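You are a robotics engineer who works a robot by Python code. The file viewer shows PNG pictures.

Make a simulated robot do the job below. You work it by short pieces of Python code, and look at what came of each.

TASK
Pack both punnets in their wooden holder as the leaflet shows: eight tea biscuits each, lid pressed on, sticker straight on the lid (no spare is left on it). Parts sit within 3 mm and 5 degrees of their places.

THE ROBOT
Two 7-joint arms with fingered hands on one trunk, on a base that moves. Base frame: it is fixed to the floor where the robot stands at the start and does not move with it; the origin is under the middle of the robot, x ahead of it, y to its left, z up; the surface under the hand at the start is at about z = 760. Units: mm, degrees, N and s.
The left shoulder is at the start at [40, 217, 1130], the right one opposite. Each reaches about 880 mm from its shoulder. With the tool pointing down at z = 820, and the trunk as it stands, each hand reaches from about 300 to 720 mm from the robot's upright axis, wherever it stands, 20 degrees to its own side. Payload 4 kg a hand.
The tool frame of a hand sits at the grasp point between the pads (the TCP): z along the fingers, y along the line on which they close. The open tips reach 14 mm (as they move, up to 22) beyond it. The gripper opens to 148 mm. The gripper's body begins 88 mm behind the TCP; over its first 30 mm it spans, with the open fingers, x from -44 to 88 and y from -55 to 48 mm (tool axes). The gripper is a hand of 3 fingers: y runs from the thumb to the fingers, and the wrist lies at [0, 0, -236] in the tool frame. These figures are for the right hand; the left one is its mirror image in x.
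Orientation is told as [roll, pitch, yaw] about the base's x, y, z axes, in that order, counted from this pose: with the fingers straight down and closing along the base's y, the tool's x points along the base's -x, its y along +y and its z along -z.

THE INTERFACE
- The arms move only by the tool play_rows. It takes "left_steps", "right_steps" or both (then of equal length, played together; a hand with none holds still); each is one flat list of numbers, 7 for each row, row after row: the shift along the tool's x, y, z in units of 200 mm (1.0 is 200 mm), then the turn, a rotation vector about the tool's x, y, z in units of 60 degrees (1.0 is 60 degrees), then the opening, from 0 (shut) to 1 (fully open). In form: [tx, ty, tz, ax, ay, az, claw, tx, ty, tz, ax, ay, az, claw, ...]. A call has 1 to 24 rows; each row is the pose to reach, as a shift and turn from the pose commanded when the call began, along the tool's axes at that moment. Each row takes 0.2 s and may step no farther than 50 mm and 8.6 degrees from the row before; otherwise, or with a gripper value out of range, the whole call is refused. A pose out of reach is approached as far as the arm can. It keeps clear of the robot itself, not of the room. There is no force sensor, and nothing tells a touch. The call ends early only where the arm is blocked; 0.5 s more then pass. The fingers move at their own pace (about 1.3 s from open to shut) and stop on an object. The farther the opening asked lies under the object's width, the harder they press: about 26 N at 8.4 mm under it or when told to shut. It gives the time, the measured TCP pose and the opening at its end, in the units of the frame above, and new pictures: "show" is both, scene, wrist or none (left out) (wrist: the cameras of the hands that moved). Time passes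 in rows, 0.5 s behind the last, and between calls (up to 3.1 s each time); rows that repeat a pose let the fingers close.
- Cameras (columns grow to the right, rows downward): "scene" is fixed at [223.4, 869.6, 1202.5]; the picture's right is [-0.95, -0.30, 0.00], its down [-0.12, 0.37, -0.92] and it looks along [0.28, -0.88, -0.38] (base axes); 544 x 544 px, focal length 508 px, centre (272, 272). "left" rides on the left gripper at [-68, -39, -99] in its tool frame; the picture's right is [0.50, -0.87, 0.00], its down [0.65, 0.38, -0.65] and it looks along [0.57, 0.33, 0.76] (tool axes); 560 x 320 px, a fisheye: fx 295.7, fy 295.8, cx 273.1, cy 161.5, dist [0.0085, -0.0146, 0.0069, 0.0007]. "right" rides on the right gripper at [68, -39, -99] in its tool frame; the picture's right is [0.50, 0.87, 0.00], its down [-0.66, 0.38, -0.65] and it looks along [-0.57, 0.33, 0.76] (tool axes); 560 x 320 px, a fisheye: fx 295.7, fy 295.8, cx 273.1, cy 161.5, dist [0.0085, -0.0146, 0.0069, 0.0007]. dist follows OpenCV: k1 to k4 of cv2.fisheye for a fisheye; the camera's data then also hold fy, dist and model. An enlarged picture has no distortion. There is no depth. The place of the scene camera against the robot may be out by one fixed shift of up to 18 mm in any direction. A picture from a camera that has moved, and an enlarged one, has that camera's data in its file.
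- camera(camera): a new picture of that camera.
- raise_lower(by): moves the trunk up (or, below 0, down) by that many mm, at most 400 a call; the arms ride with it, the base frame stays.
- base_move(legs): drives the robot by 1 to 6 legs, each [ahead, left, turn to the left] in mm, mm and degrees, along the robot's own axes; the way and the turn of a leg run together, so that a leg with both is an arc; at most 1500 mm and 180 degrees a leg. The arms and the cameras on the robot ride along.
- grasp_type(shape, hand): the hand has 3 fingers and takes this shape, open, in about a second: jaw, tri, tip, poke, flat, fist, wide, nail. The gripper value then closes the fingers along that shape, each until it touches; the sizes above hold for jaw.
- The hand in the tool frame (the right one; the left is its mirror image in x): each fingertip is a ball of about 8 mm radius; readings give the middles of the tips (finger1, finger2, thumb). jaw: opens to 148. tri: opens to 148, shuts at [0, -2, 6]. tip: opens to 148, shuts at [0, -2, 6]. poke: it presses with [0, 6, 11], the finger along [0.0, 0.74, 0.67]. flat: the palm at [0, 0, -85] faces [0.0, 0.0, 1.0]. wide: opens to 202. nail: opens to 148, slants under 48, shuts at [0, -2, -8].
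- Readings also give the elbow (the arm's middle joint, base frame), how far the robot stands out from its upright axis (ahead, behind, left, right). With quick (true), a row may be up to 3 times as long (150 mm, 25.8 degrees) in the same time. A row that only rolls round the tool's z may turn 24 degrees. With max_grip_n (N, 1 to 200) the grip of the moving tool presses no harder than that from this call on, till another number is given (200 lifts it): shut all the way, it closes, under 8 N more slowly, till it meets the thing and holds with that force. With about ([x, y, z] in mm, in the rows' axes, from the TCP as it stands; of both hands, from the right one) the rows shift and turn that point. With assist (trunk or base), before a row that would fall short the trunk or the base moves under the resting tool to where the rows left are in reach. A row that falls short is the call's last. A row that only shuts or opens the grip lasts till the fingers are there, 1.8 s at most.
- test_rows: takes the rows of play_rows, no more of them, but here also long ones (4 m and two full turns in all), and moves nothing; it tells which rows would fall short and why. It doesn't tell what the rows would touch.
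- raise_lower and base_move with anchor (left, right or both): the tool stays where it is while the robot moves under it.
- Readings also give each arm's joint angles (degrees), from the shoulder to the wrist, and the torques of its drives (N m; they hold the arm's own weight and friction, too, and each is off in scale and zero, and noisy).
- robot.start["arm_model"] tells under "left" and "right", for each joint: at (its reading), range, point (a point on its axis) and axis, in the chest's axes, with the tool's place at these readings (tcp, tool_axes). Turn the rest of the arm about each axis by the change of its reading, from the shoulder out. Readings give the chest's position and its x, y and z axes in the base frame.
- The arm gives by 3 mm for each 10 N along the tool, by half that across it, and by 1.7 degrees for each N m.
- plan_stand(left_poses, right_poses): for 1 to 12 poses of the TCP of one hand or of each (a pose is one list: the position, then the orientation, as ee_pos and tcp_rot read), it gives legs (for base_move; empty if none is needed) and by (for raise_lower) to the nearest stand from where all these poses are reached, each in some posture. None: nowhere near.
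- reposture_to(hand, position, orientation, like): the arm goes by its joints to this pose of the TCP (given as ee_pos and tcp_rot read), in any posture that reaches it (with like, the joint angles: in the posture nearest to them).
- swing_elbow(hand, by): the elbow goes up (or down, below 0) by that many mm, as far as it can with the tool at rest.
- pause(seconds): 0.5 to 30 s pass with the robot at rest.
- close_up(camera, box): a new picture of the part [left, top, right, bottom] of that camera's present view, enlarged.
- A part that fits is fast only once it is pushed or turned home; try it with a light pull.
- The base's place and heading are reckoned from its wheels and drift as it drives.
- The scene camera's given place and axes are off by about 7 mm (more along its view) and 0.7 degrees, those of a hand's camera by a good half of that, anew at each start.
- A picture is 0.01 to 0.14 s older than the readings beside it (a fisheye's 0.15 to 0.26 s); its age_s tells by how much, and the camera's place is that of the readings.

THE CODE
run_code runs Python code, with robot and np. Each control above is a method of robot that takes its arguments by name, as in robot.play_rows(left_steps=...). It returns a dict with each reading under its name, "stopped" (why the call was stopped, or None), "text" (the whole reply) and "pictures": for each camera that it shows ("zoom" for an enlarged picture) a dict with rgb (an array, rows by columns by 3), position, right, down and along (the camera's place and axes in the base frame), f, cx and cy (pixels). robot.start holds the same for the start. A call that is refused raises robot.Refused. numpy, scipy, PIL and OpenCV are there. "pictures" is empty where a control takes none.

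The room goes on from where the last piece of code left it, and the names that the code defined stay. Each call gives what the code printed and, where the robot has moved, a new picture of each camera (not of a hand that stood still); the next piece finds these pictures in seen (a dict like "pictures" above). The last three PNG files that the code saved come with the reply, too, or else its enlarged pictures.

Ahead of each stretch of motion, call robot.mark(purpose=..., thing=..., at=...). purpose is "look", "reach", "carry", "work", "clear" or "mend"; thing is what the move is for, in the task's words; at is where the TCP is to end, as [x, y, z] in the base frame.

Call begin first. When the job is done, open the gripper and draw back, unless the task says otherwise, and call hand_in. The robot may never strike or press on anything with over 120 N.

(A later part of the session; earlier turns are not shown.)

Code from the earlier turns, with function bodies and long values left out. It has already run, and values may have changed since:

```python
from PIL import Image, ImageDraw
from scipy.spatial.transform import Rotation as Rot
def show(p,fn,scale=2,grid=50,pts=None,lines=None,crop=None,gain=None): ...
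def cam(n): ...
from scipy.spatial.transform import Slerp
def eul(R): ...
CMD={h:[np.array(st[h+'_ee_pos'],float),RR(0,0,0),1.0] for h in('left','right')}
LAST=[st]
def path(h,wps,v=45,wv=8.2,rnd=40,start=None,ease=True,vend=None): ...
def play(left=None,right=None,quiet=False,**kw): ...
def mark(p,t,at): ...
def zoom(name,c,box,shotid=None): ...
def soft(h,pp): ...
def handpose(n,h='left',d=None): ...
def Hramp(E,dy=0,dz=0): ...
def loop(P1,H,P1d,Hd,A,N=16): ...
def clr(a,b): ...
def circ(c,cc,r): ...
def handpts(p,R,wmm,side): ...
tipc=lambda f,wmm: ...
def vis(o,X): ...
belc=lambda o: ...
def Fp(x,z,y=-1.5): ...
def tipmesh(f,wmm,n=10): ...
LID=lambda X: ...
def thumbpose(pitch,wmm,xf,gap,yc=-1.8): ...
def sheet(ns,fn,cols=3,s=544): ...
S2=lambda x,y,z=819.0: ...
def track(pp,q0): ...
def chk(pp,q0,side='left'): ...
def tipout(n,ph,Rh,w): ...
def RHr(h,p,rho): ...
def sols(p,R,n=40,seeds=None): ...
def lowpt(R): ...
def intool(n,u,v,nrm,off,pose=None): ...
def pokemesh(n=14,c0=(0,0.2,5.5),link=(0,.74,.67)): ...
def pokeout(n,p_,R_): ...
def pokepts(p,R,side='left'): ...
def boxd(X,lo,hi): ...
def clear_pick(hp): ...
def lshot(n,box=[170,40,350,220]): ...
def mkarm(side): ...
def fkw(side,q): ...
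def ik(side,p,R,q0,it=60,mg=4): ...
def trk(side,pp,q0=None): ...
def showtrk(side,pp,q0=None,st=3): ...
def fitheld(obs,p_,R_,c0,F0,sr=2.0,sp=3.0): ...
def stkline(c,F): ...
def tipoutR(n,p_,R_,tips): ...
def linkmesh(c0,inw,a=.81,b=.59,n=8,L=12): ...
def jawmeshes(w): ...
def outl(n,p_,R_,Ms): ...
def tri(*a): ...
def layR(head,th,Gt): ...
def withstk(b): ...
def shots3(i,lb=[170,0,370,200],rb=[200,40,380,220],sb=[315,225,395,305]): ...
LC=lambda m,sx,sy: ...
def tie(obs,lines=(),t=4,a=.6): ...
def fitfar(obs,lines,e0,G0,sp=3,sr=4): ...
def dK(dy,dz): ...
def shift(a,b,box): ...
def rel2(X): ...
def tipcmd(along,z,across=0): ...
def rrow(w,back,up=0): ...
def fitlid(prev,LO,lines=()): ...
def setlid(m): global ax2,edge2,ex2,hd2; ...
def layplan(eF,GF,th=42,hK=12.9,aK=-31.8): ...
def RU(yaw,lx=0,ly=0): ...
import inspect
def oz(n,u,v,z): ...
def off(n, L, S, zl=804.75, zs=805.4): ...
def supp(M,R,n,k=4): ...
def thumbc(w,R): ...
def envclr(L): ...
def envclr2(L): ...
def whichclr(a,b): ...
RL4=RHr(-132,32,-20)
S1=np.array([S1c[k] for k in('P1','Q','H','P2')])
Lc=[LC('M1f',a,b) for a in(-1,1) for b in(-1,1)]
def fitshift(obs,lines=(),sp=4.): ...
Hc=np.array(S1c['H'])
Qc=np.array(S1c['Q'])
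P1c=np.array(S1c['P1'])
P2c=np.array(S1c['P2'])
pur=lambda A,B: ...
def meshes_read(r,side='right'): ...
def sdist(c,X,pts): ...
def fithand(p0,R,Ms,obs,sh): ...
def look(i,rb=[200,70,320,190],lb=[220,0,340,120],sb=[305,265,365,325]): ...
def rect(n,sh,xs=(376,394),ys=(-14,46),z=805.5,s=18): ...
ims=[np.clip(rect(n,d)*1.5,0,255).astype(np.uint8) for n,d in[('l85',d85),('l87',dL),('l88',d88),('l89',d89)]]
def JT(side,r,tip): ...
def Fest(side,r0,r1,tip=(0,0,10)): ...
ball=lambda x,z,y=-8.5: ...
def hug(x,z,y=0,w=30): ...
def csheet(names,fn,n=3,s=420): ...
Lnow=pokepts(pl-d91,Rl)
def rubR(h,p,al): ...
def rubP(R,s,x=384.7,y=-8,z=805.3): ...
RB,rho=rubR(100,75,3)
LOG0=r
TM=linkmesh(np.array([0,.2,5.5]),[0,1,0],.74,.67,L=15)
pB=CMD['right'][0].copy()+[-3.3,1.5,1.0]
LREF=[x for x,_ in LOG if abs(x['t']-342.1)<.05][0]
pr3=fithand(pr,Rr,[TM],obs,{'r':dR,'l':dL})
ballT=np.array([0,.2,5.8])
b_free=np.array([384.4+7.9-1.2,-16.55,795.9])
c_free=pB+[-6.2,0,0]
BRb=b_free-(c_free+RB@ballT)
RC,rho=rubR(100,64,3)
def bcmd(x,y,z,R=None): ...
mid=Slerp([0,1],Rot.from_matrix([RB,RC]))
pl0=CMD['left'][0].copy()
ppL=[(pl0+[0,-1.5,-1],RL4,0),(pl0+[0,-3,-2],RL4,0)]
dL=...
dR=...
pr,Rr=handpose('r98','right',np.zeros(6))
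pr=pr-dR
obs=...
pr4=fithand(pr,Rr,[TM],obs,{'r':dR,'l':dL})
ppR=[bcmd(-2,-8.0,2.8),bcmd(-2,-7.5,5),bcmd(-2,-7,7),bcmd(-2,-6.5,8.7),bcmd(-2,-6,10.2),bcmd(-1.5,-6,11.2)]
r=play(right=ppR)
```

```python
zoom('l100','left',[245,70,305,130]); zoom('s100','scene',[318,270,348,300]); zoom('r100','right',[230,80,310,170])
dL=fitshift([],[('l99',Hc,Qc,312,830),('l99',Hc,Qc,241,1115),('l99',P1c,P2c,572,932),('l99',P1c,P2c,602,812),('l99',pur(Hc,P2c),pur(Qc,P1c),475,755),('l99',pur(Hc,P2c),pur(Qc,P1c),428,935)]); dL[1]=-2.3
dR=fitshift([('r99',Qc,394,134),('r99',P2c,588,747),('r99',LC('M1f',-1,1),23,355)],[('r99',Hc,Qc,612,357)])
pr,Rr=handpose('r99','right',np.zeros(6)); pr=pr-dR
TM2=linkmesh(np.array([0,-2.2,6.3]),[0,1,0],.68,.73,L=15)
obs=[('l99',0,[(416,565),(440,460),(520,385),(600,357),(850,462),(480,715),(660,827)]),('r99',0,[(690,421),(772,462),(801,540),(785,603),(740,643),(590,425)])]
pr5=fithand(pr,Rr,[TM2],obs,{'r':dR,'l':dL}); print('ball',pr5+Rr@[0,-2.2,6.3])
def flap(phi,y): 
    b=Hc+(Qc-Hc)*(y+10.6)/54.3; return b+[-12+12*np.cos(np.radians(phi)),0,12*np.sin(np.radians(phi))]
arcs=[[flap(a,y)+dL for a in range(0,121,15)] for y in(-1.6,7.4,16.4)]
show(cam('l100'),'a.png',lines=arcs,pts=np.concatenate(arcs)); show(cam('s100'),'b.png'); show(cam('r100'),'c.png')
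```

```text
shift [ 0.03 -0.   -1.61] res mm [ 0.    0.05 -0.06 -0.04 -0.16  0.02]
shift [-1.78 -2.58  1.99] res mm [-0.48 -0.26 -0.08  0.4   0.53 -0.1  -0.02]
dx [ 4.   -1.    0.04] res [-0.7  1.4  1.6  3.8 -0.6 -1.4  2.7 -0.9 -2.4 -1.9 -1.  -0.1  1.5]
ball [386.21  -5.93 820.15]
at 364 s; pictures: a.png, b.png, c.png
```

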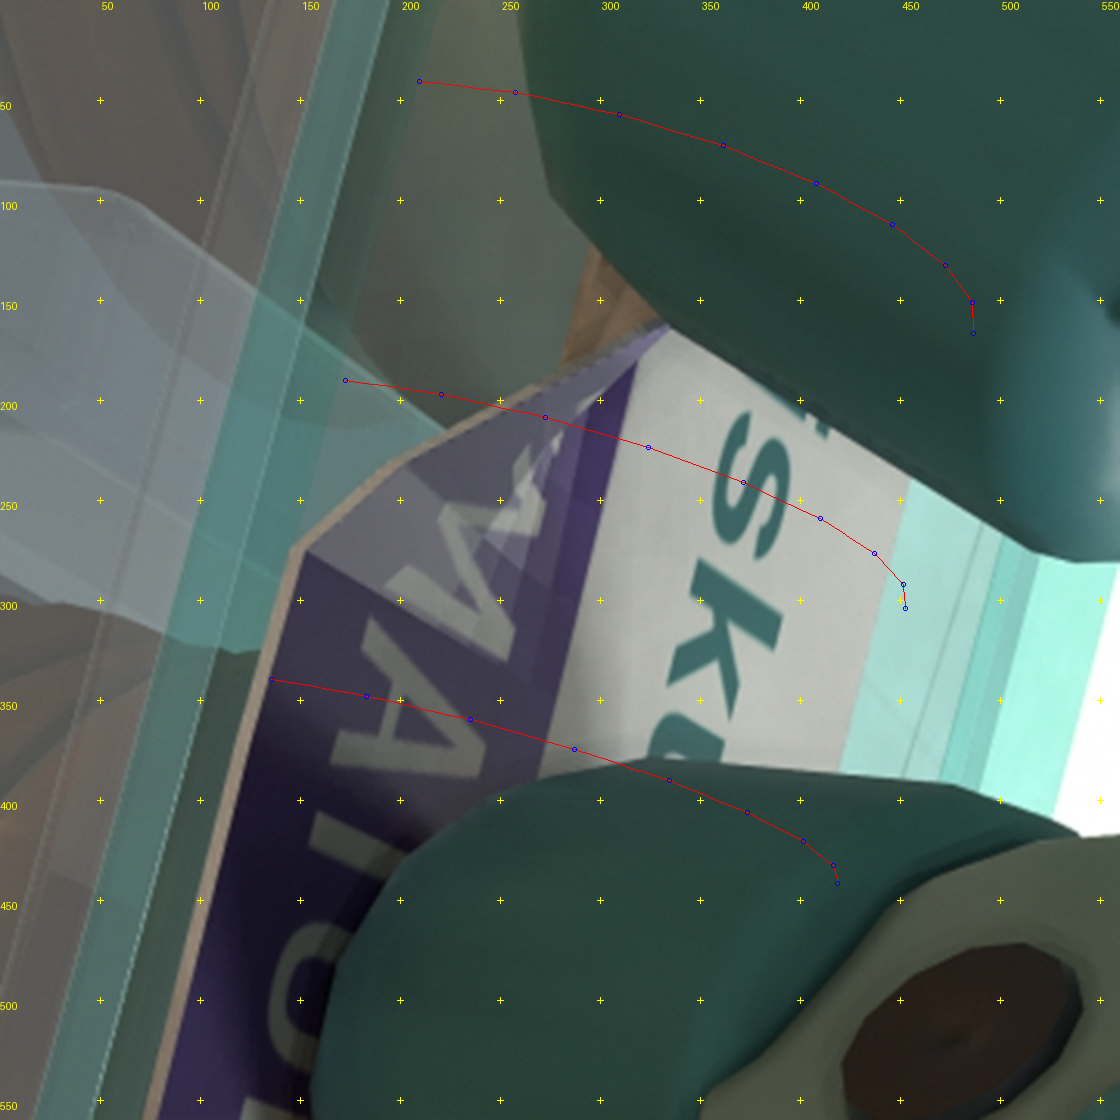

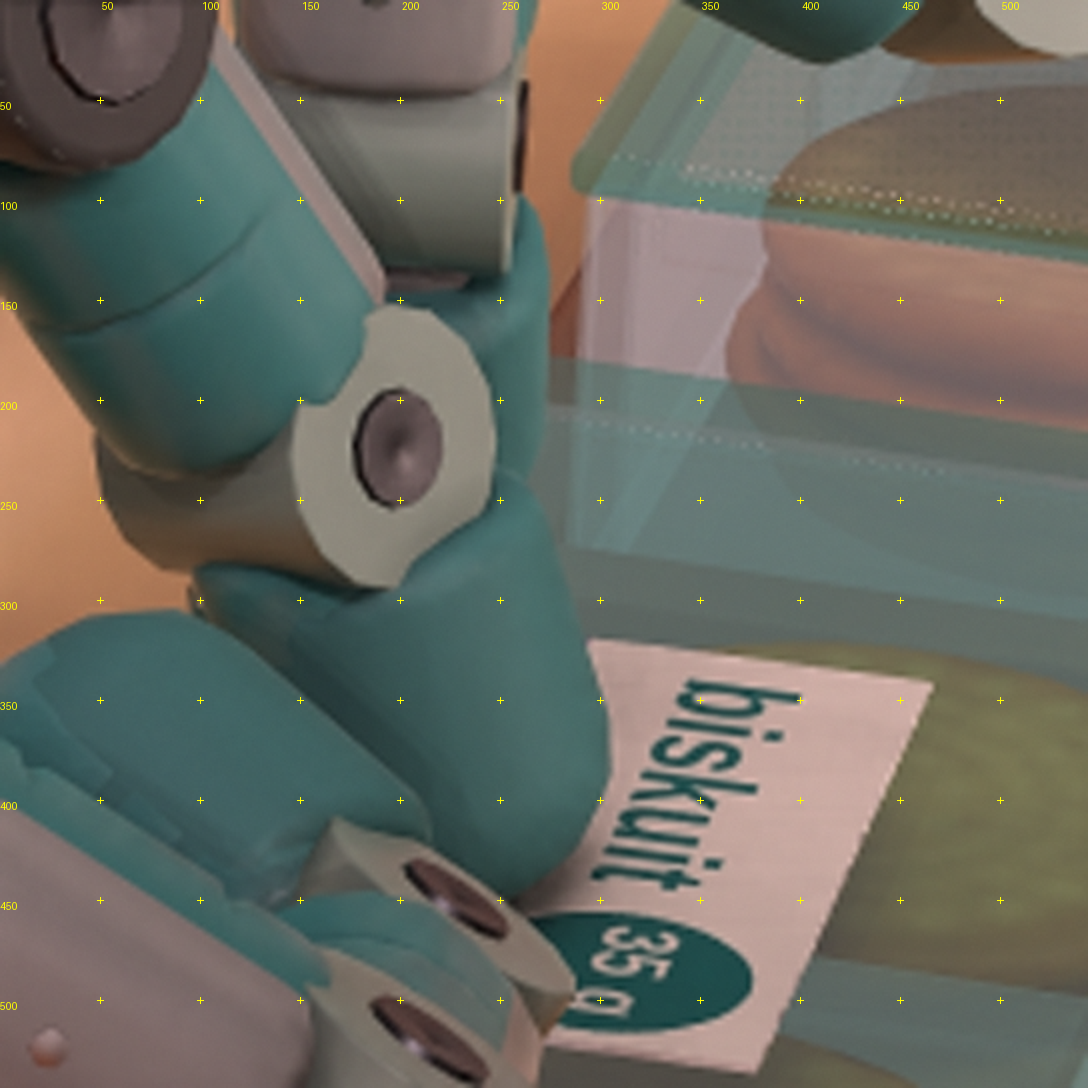

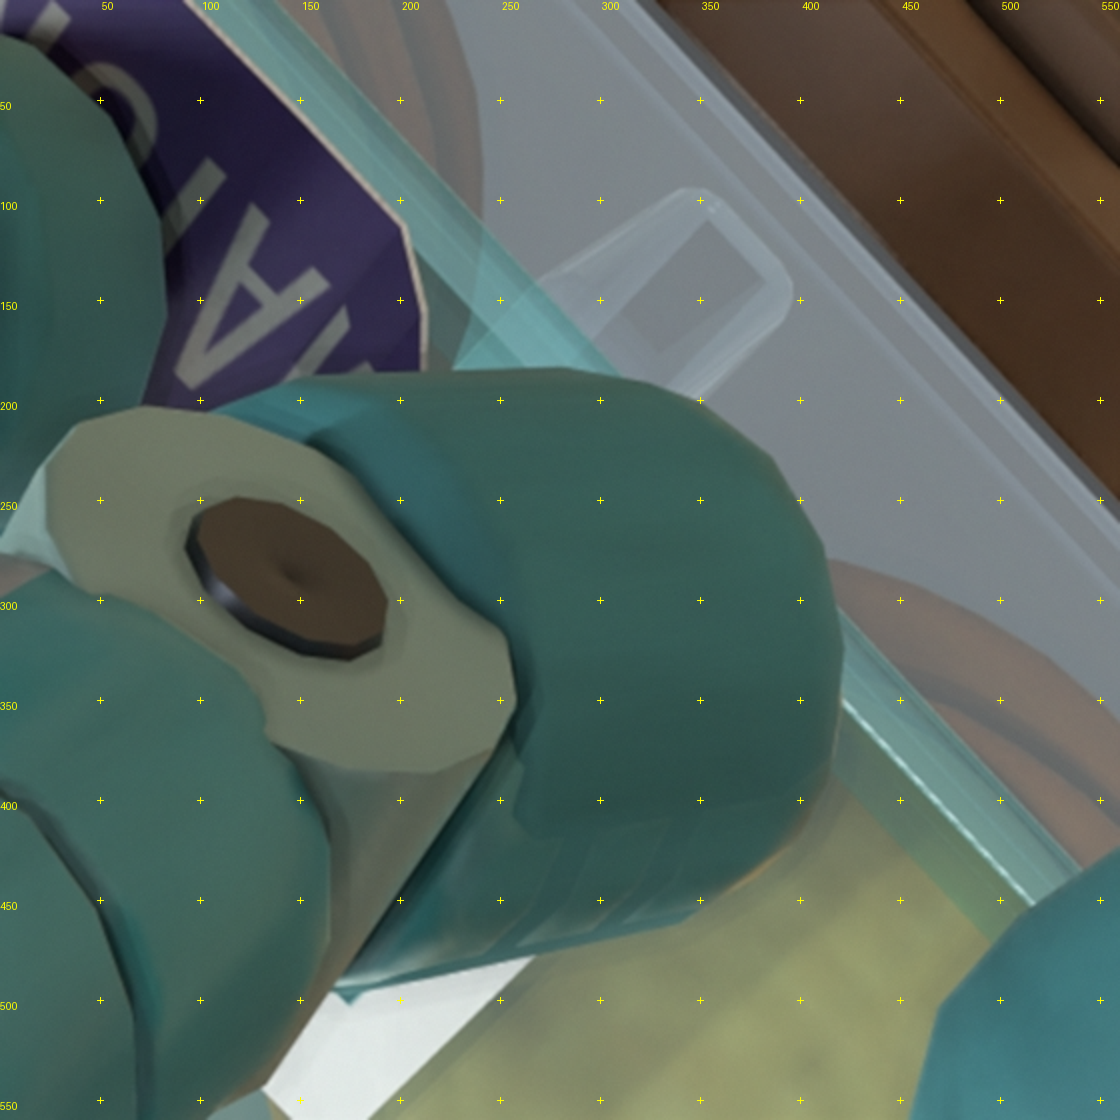

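```python
p0=CMD['right'][0].copy(); pl0=CMD['left'][0].copy(); plf=pl0+[2.5,11,0]
ppR=[(p0+[1.5,0,3],RC,0),(p0+[6,0,4],RC,0),(p0+[13,-2,4],RC,0)]
ppR+=path('right',[(np.array([402,-35,845.]),RU(165,6,-18),0),(np.array([392,-72,862.]),RU(112,16,-6),0)],v=20,wv=8,start=ppR[-1]) if 'start' in inspect.signature(path).parameters else []
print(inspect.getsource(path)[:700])
```

```text
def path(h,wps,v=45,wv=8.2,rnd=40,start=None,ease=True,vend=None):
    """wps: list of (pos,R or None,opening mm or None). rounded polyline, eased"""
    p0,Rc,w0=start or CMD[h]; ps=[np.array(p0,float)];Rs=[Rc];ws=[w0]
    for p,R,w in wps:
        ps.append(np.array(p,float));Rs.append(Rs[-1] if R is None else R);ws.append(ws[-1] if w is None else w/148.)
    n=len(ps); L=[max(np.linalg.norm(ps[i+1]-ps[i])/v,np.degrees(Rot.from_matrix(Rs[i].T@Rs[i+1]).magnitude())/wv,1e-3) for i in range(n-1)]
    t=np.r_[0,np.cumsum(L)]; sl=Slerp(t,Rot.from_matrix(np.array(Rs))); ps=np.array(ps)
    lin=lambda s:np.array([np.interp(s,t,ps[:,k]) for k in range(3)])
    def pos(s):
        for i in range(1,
at 364 s; pictures: none, as the robot has not moved
```

```python
ppR=[(p0+[1.5,0,3],RC,0),(p0+[6,0,4],RC,0),(p0+[13,-2,4],RC,0)]
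ppR+=path('right',[(np.array([402,-35,845.]),RU(165,6,-18),0),(np.array([392,-72,862.]),RU(112,16,-6),0)],v=20,wv=8,start=ppR[-1])
ppL=[(pl0,RL4,0)]*3+[(pl0+[.5,1.5,9],RL4,0),(pl0+[1.2,4,19],RL4,0),(pl0+[2.5,9,22],RL4,0),(plf+[1,2.5,19],RL4,0),(plf+[.8,2,13],RL4,0),(plf+[.4,1,6],RL4,0),(plf+[0,0,1],RL4,0)]
Lnew=Lnow+[2.5,8,0,0]
print([int(clr(Lnew,pokepts(y[0],y[1],'right'))) for y in ppR], int(clr(Lnew,handpts(ppR[-1][0],ppR[-1][1],148,'right'))),int(envclr2(handpts(ppR[-1][0],ppR[-1][1],148,'right'))))
mark('mend','sticker 1',ppR[-1][0])
r=play(left=ppL,right=ppR)
zoom('l101','left',[230,0,370,140]); show(cam('l101'),'c.png')
r=robot.grasp_type(shape='jaw',hand='right'); LAST[0]=r; print(r['right_fingertips'],r['right_width'],r['stopped']); CMD['right'][2]=1.0
BRj=np.array([-2,-0.4,-0.6])
def tcmd(x,y,z,lam=24,w=20,ly=0):
    R=RU(90,lam,ly); return (np.array([384.4+x,y,804.6+z])-R@np.array([0,-(8+w/2),6])-BRj,R,w/148)
e=tcmd(11.5,-7,-0.3)
ppR=soft('right',path('right',[(np.array([390,-50,852.]),RU(100,20,-3),40),(e[0]+[4,-4,12],e[1],20),(e[0],e[1],20)],v=11,wv=5))
print([(int(clr(Lnew,handpts(y[0],y[1],y[2]*148,'right'))),int(y[2]*148)) for y in ppR])
```

```text
[15, 16, 19, 23, 29, 35, 40, 47, 54, 62, 69, 76, 82, 83, 83] 55 35
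left t 368.1 pos [385.5, 50.1, 816.7] err [ 4.4  7.  15.7] rot [-57.2, 16.5, -31.3] w 0.0 tips [[-17.0, 9.0, -32.8], [16.1, 9.3, -32.6], [-0.3, 2.0, 5.2]] q [44.9, 59.9, -70.1, 116.3, -81.6, 44.7, -52.0] elb [534.0, 473.5, 988.7]
right t 368.1 pos [391.6, -74.0, 861.4] err [-0.4 -2.  -0.6] rot [13.0, -11.1, 110.0] w 0.1 tips [[15.7, 9.2, -32.0], [-16.5, 10.4, -32.1], [-0.6, -0.4, 5.9]] q [99.2, -2.5, -117.2, 68.7, -88.8, 97.8, -33.2] elb [198.2, -167.2, 1174.2]
[[70.1, 40.6, 7.3], [-68.5, 39.4, 7.3], [0.4, -77.2, 8.6]] 147.5 None
[(57, 132), (59, 105), (52, 74), (48, 43), (40, 36), (31, 32), (21, 29), (11, 25), (4, 21), (0, 20), (-1, 20), (-1, 20), (-1, 20)]
at 369 s; pictures: scene, right, left, c.png
```

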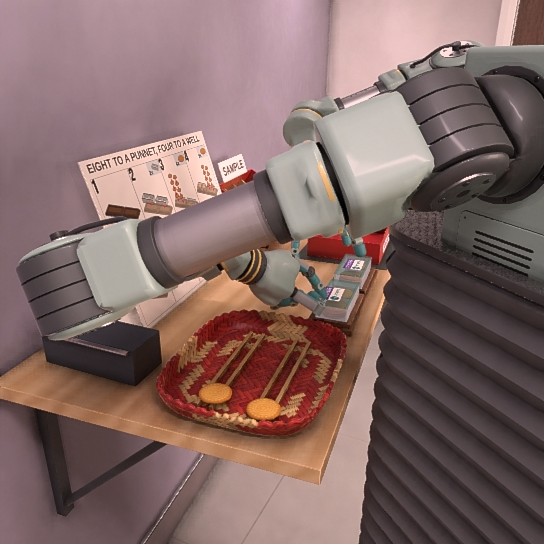

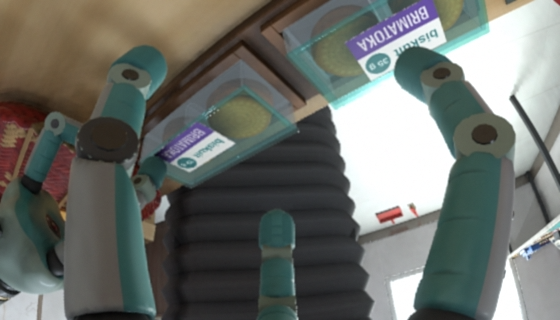

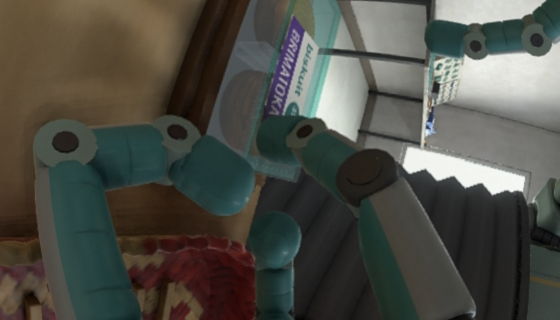

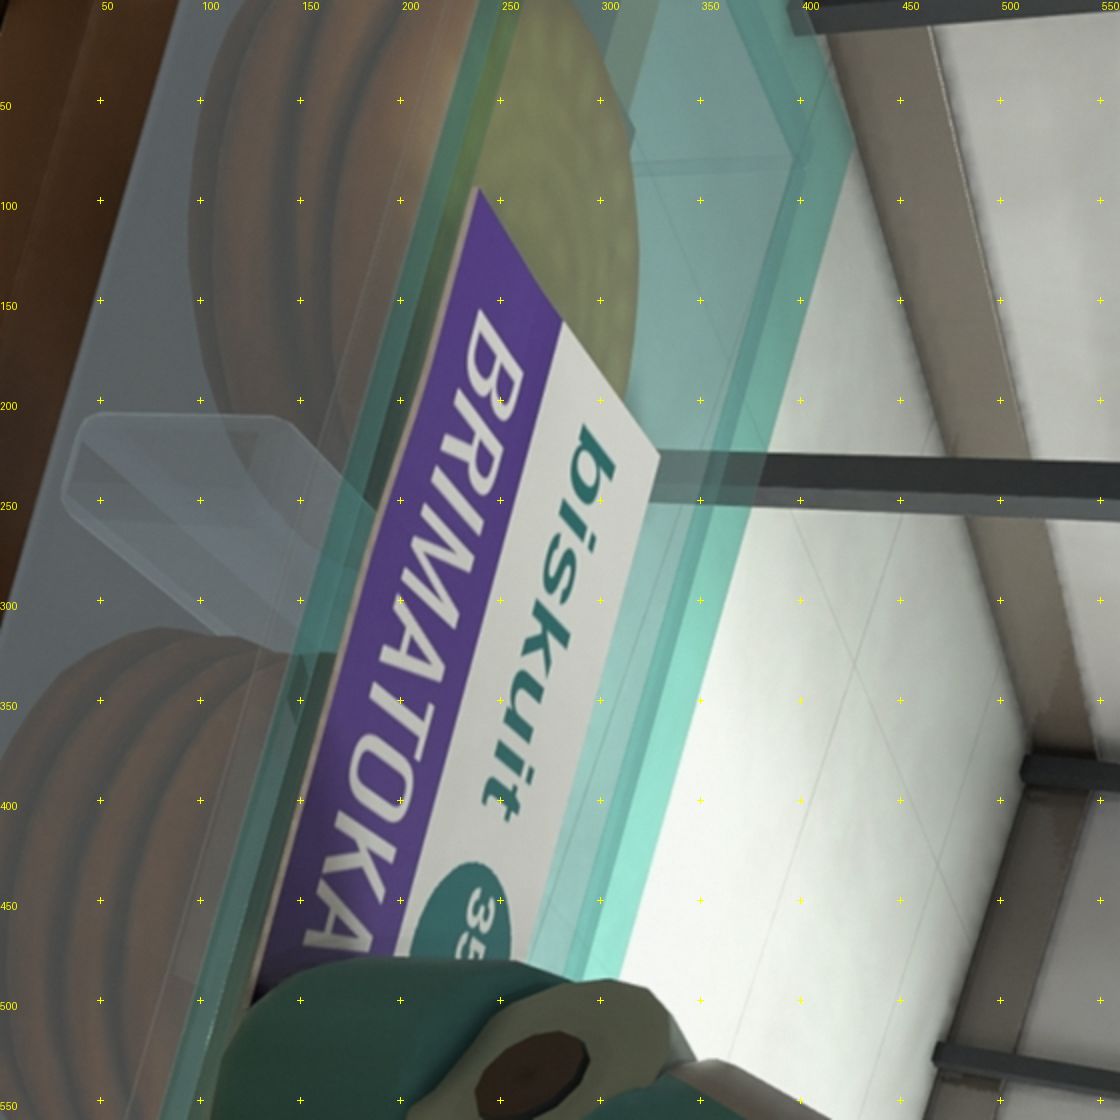

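```python
r=LAST[0]; print('left F',Fest('left',LREF,r,(0,6,11)),r['left_fingertips'][2],r['left_ee_pos'])
zoom('l102','left',[230,0,370,140]); zoom('r102','right',[135,90,255,210]); zoom('s102','scene',[300,270,362,332])
dL=fitshift([('l101',P2c,661,456),('l101',pur(Hc,P2c),564,321),('l101',LC('M1f',-1,-1),853,146)],[('l101',Hc,Qc,256,1000),('l101',P1c,P2c,526,958),('l101',pur(Hc,P2c),pur(Qc,P1c),394,955)])
pl,Rl=handpose('l101'); print('left TCP',pl-dL,'ball',pl-dL+Rl@np.array(r['left_fingertips'][2]))
Lnew=pokepts(pl-dL,Rl)
print([(int(clr(Lnew,handpts(y[0]+BRj,y[1],y[2]*148,'right'))),int(y[2]*148)) for y in ppR])
im=np.clip(rect('l101',dL)*1.5,0,255).astype(np.uint8); Image.fromarray(np.concatenate([ims[1],im],1)).save('a.png')
show(cam('r102'),'b.png',pts=S1); show(cam('s102'),'c.png',pts=np.r_[S1,Lc])
```

```text
left F (array([ 6.8, 20. , 33.7]), array([-11.66,  -5.65,  -6.85,  -5.04,  -3.35,  -0.48,   0.01]), array([-8.63, -5.34, -8.55, -5.9 , -3.15, -0.52, -0.09])) [-0.2, 1.1, 4.8] [385.6, 50.4, 816.3]
shift [ 1.71 -1.5   0.57] res mm [-0.05 -0.04 -0.06 -0.12 -0.03  0.12 -0.13 -0.14  0.15]
left TCP [382.87  52.83 815.68] ball [380.4   50.33 812.23]
[(70, 132), (69, 105), (64, 74), (59, 43), (51, 36), (42, 32), (32, 29), (22, 25), (15, 21), (10, 20), (9, 20), (7, 20), (7, 20)]
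at 369 s; pictures: a.png, b.png, c.png
```

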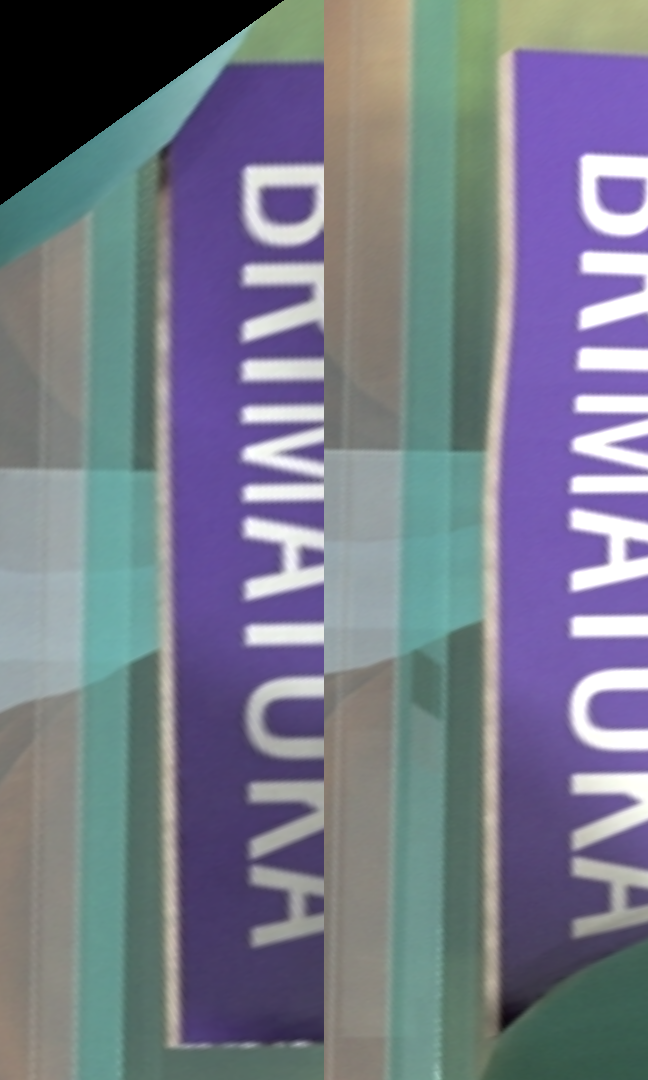

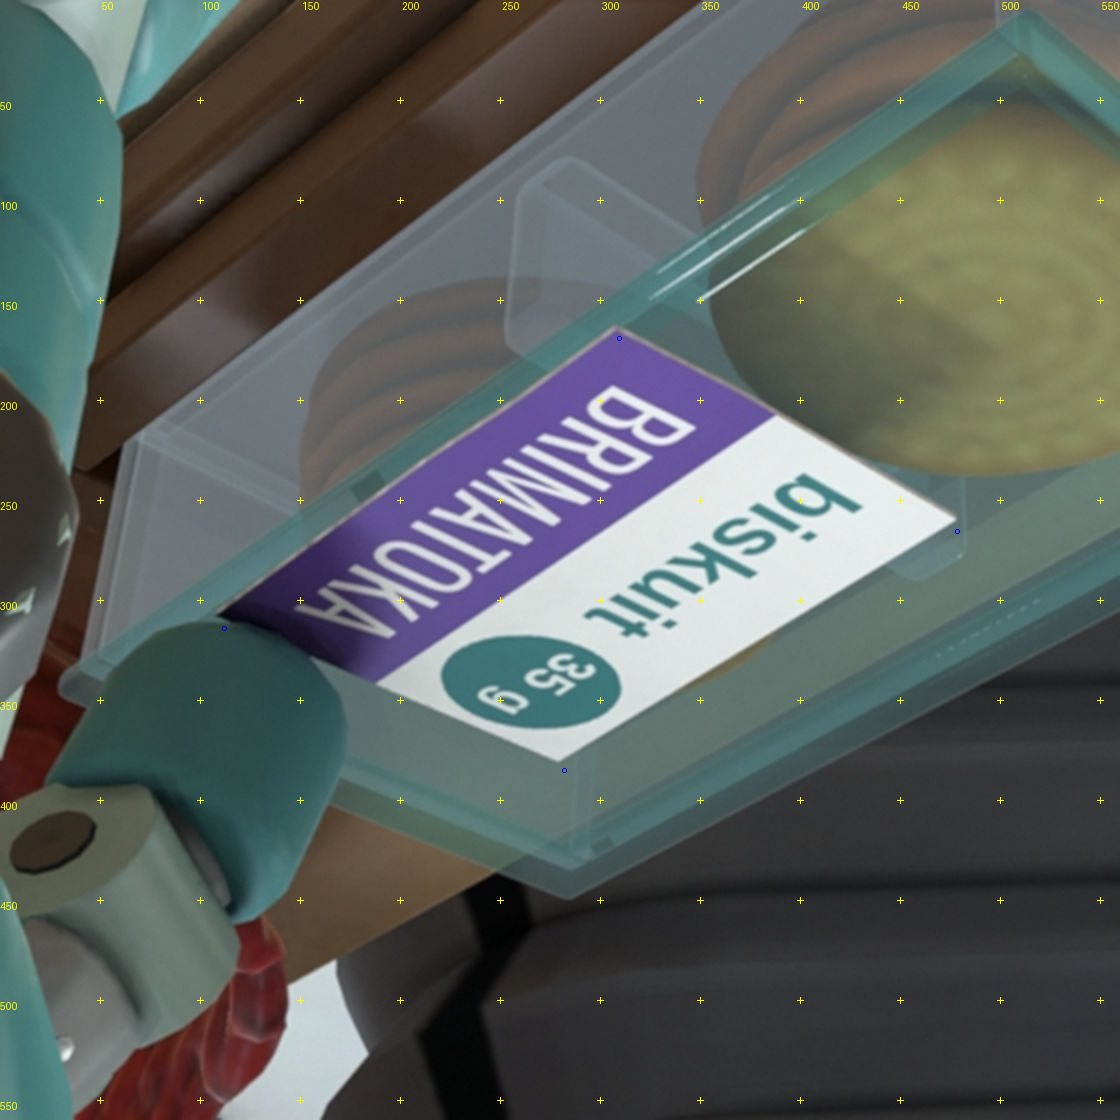

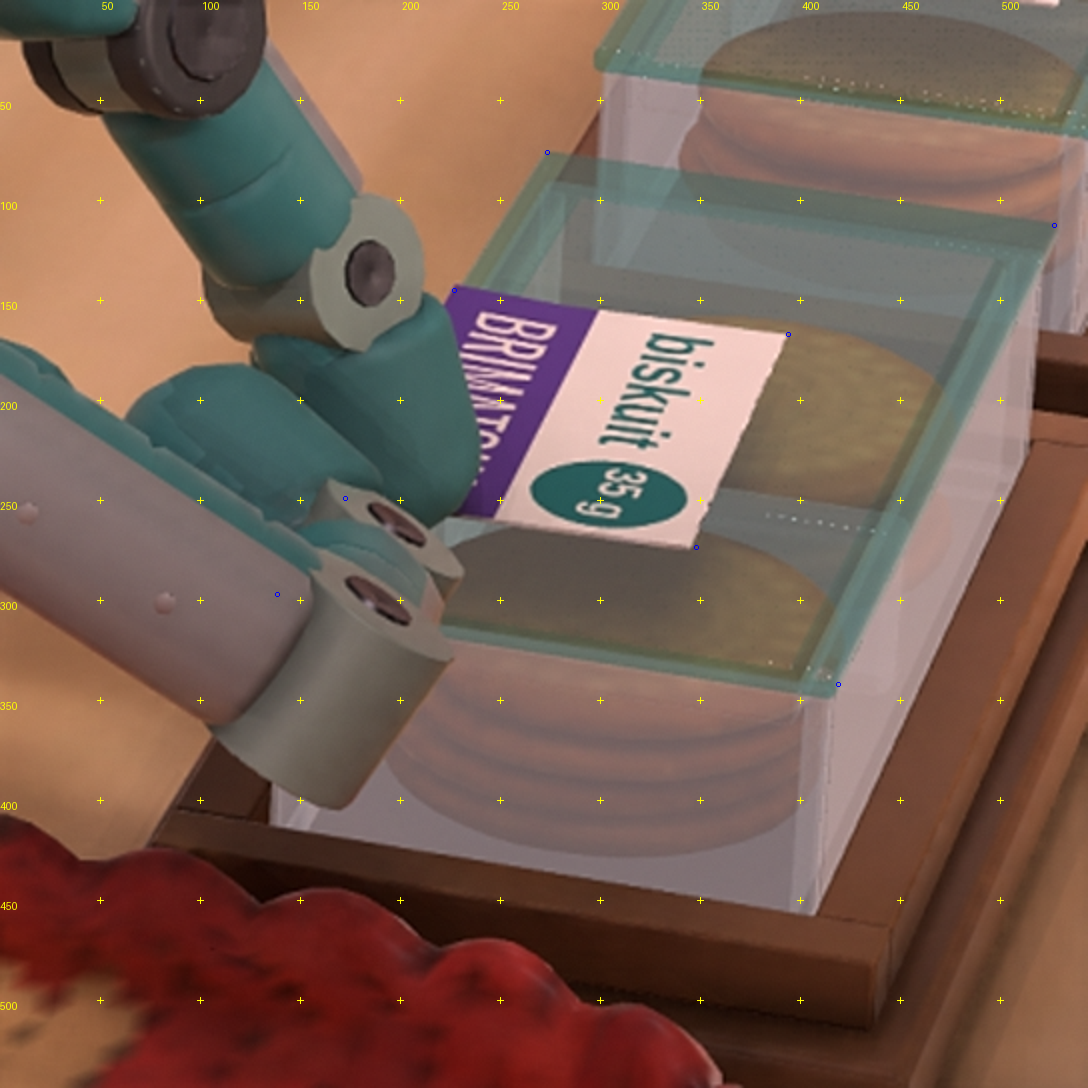

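```python
e=tcmd(11.5,-5,-0.3)
ppR=soft('right',path('right',[(np.array([390,-50,852.]),RU(100,20,-3),40),(e[0]+[4,-4,12],e[1],20),(e[0],e[1],20)],v=11,wv=5))
pl0=CMD['left'][0].copy(); ppL=[(pl0+[.7,1.3,0],RL4,0),(pl0+[1.5,2.8,0],RL4,0)]
mark('mend','sticker 1',e[0])
r=play(left=ppL,right=ppR); LOG1=r
print('left F',Fest('left',LREF,r,(0,6,11))[0])
look('103',lb=[225,0,365,140],rb=[195,70,335,210])
```

```text
left t 372.5 pos [386.2, 53.4, 815.5] err [ 3.6  7.5 14.5] rot [-57.3, 16.5, -31.4] w 0.0 tips [[-17.0, 9.0, -32.8], [16.1, 9.3, -32.6], [0.0, -1.1, 6.1]] q [44.4, 60.2, -70.0, 116.2, -81.1, 44.6, -52.8] elb [533.4, 474.2, 993.2]
right t 372.5 pos [383.3, -7.7, 818.7] err [-0.6 -3.1  1. ] rot [24.2, 0.1, 89.8] w 20.3 tips [[15.0, 9.0, 5.7], [-15.6, 8.5, 5.6], [0.4, -18.6, 6.2]] q [95.0, -14.8, -121.7, 63.9, -89.9, 102.2, -6.7] elb [239.5, -103.8, 1144.4]
left F [ 7.2 19.8 32.4]
at 372 s; pictures: scene, right, a.png, b.png, c.png
```

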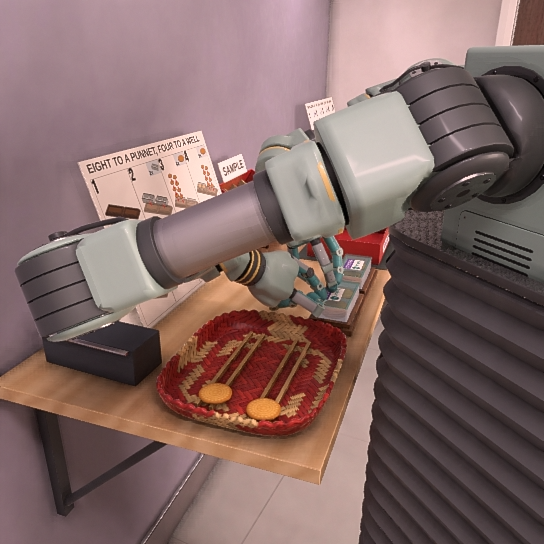

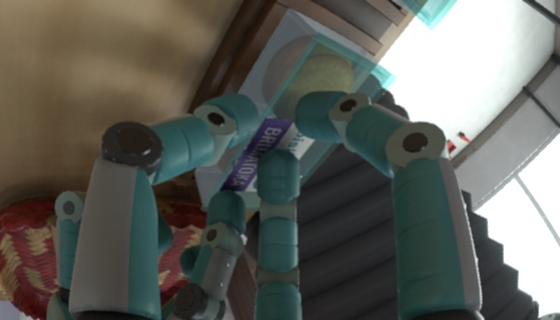

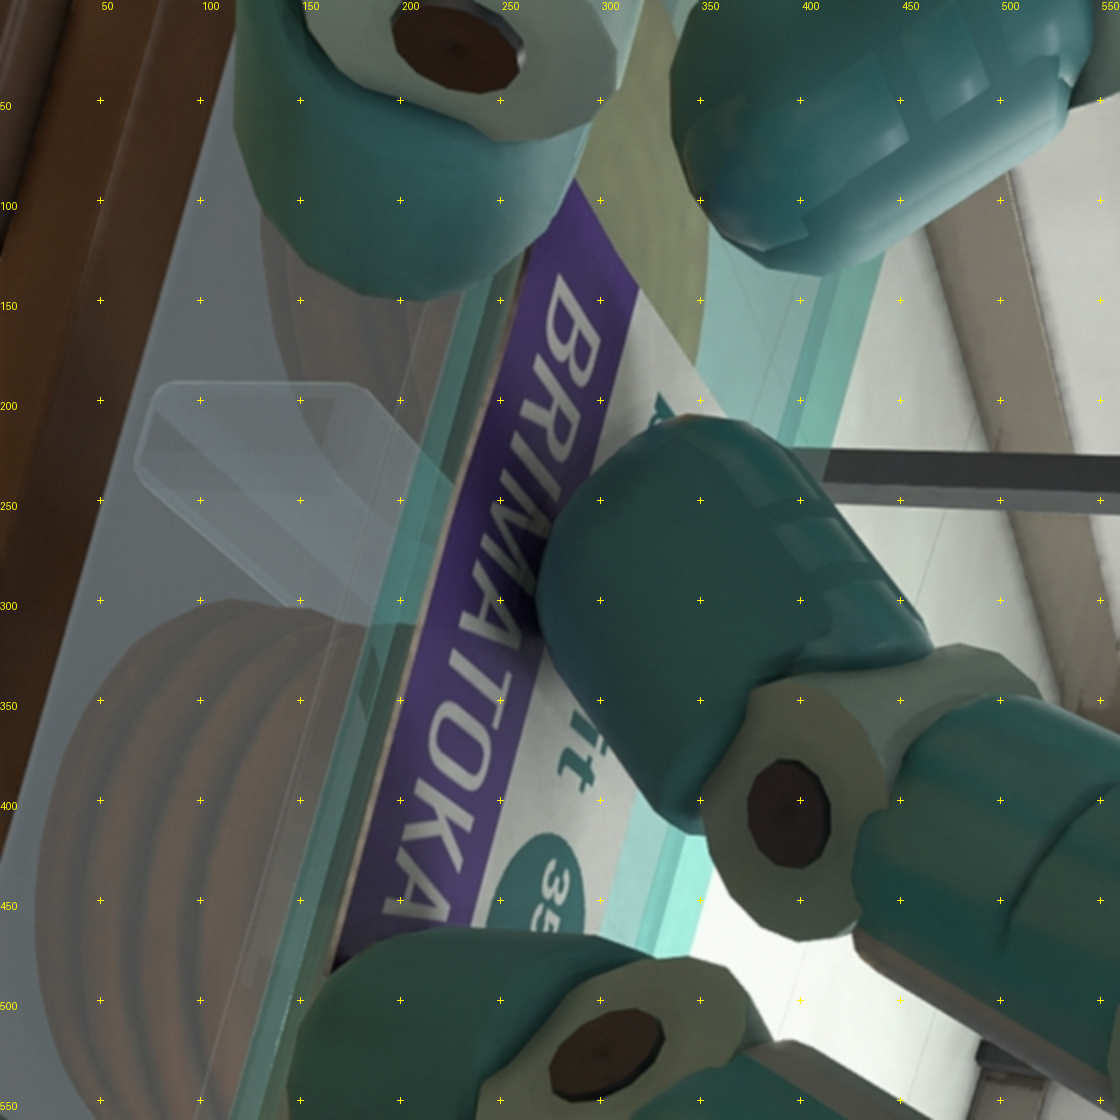

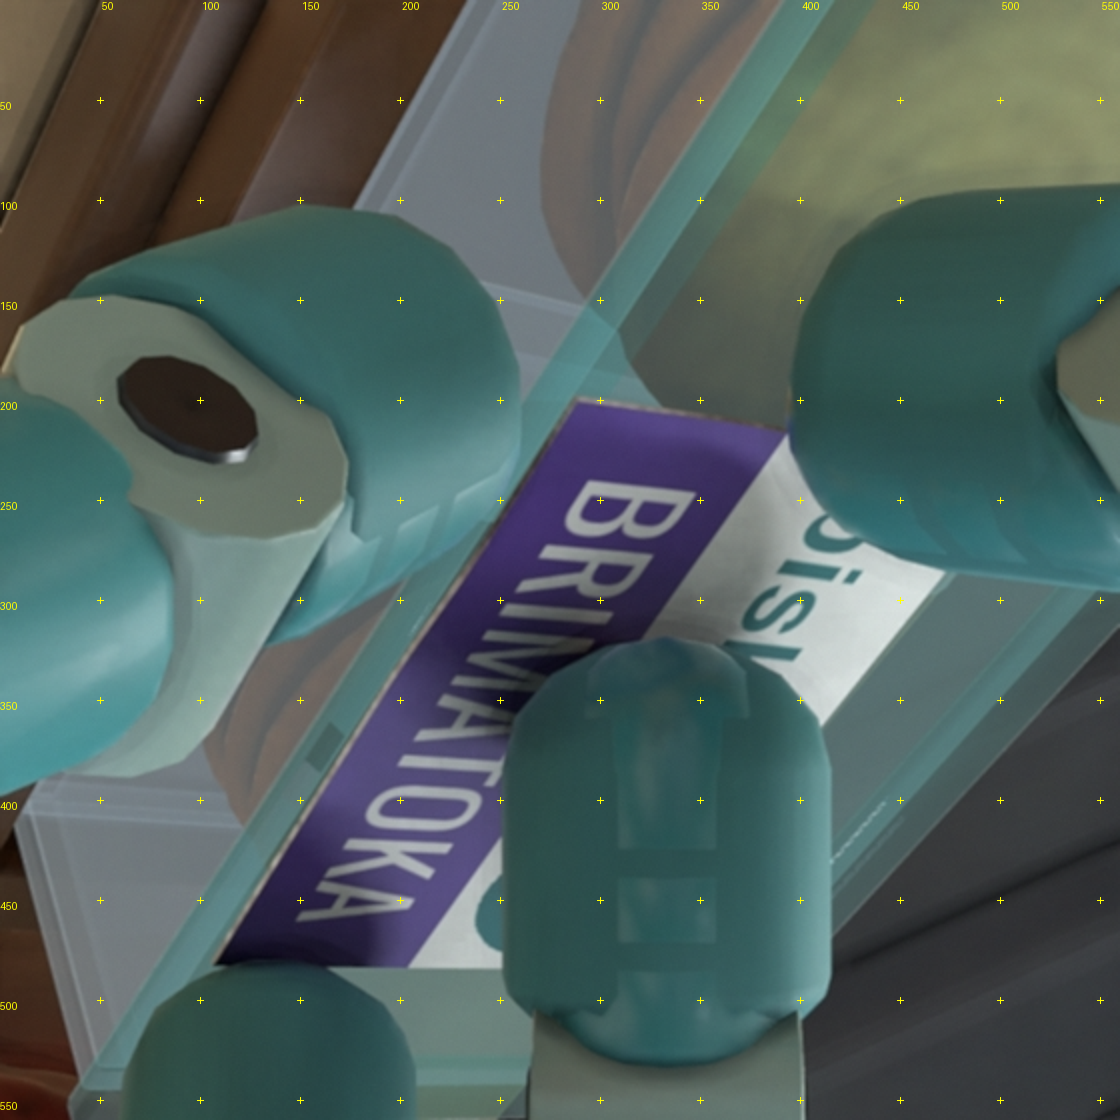

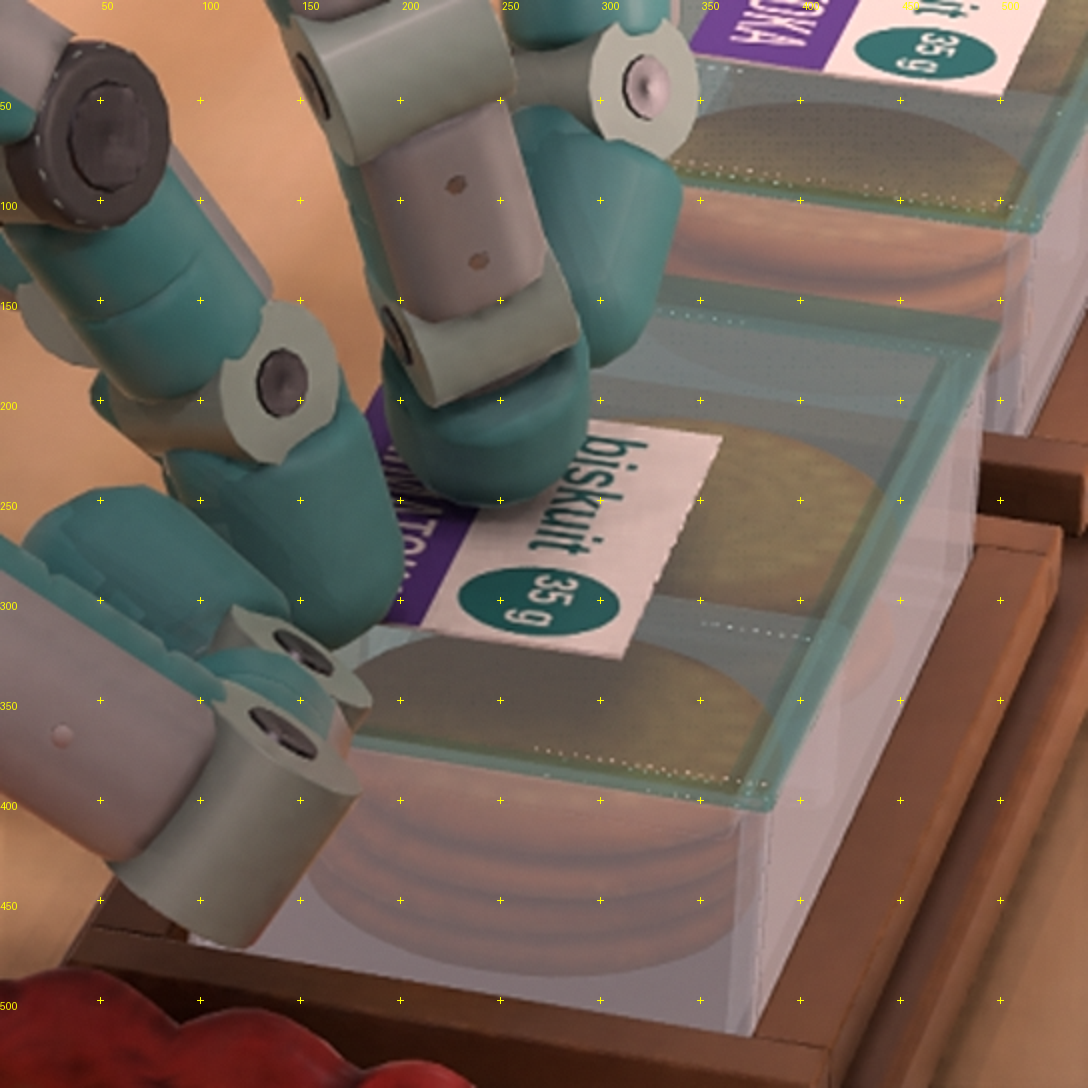

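```python
dR=fitshift([('r103',Qc,216,965),('r103',pur(Qc,P1c),408,967),('r103',pur(Hc,P2c),786,435),('r103',Hc+[0,0,.6],577,401)],[('r103',P1c,P2c,945,572),('r103',P1c,P2c,822,722)])
dL=fitshift([('l103',pur(Hc,P2c),639,288)],[('l103',Hc,Qc,336,960),('l103',P1c,P2c,600,935),('l103',P1c,P2c,636,795),('l103',pur(Hc,P2c),pur(Qc,P1c),471,925),('l103',Hc,P2c,724,412)])
pr,Rr=handpose('r103','right',np.zeros(6)); pr=pr-dR; print(pr,eul(Rr))
Ms=meshes_read(LAST[0])
obs=[('r103',2,[(310,206),(400,216),(485,285),(520,400),(505,490),(440,560)]),('r103',0,[(790,420),(825,255),(915,198),(840,520),(930,570)]),('r103',1,[(503,900),(831,900),(665,637)]),
('l103',2,[(234,100),(290,245),(420,301),(520,255)]),('l103',1,[(537,585),(575,485),(695,414),(790,450),(610,755)]),('l103',0,[(810,275),(671,90),(705,210)]),
('s103',1,[(495,506),(590,400),(383,390)]),('s103',0,[(600,366),(668,270)])]
pr6=fithand(pr,Rr,Ms,obs,{'r':dR,'l':dL})
t_=np.array(LAST[0]['right_fingertips']); print('balls',(pr6+t_@Rr.T).round(1),'bias',pr6-CMD['right'][0],'tool corr',Rr.T@(pr6-pr))
```

```text
shift [-0.79 -0.79  0.11] res mm [ 0.02  0.1   0.14 -0.01 -0.02 -0.07 -0.12  0.    0.11 -0.08]
shift [ 1.97 -1.63  0.02] res mm [ 0.   -0.05  0.01  0.05 -0.    0.1  -0.09]
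[381.94  -3.6  817.91] [23.93  0.08 89.3 ]
dx [-1.3 -2.6 -0.3] res [-2.8 -2.8 -2.4 -0.7  2.3  4.4  1.7  4.7  4.1  0.1 -0.5 -1.1  4.1  4.   1.1  3.4  5.6  4.4 -0.9  2.4  5.6  4.1 -1.9 -1.9  1.6  1.1 -0.3  0.8  0.3 -0.2 -0.2]
balls [[369.9 -21.1 816.1]
 [370.8   9.5 815.9]
 [395.1  -6.8 804.4]] bias [-3.25 -1.6  -0.08] tool corr [2.62 1.04 0.79]
at 372 s; pictures: none, as the robot has not moved
```

```python
BRj=np.array([-2.7,-1.2,-0.3])
H_=[(8,-5,0),(6,-5,0.2),(6,-4.5,2.8),(5.2,-4,5.3),(3.7,-3.5,7.5),(1.6,-3,9.2),(-0.8,-2.3,9.8),(-3.2,-1.8,9.6)]
ppR=[tcmd(*h) for h in H_]
mark('mend','sticker 1',ppR[-1][0])
r=play(right=ppR)
print('right F',Fest('right',LOG1,r,(0,-10,6))[0])
look('104',lb=[235,0,355,120],rb=[205,70,325,190])
```

```text
right t 374.7 pos [372.3, -4.3, 827.4] err [ 2.4 -3.7  0.1] rot [23.5, 0.1, 89.8] w 21.1 tips [[15.0, 9.0, 5.7], [-16.2, 9.2, 6.0], [-0.1, -20.9, 7.1]] q [96.8, -12.6, -120.1, 70.0, -90.1, 100.4, -2.4] elb [235.3, -118.5, 1156.4]
right F [ 6.8 -0.8  0.4]
at 375 s; pictures: scene, right, a.png, b.png, c.png
```

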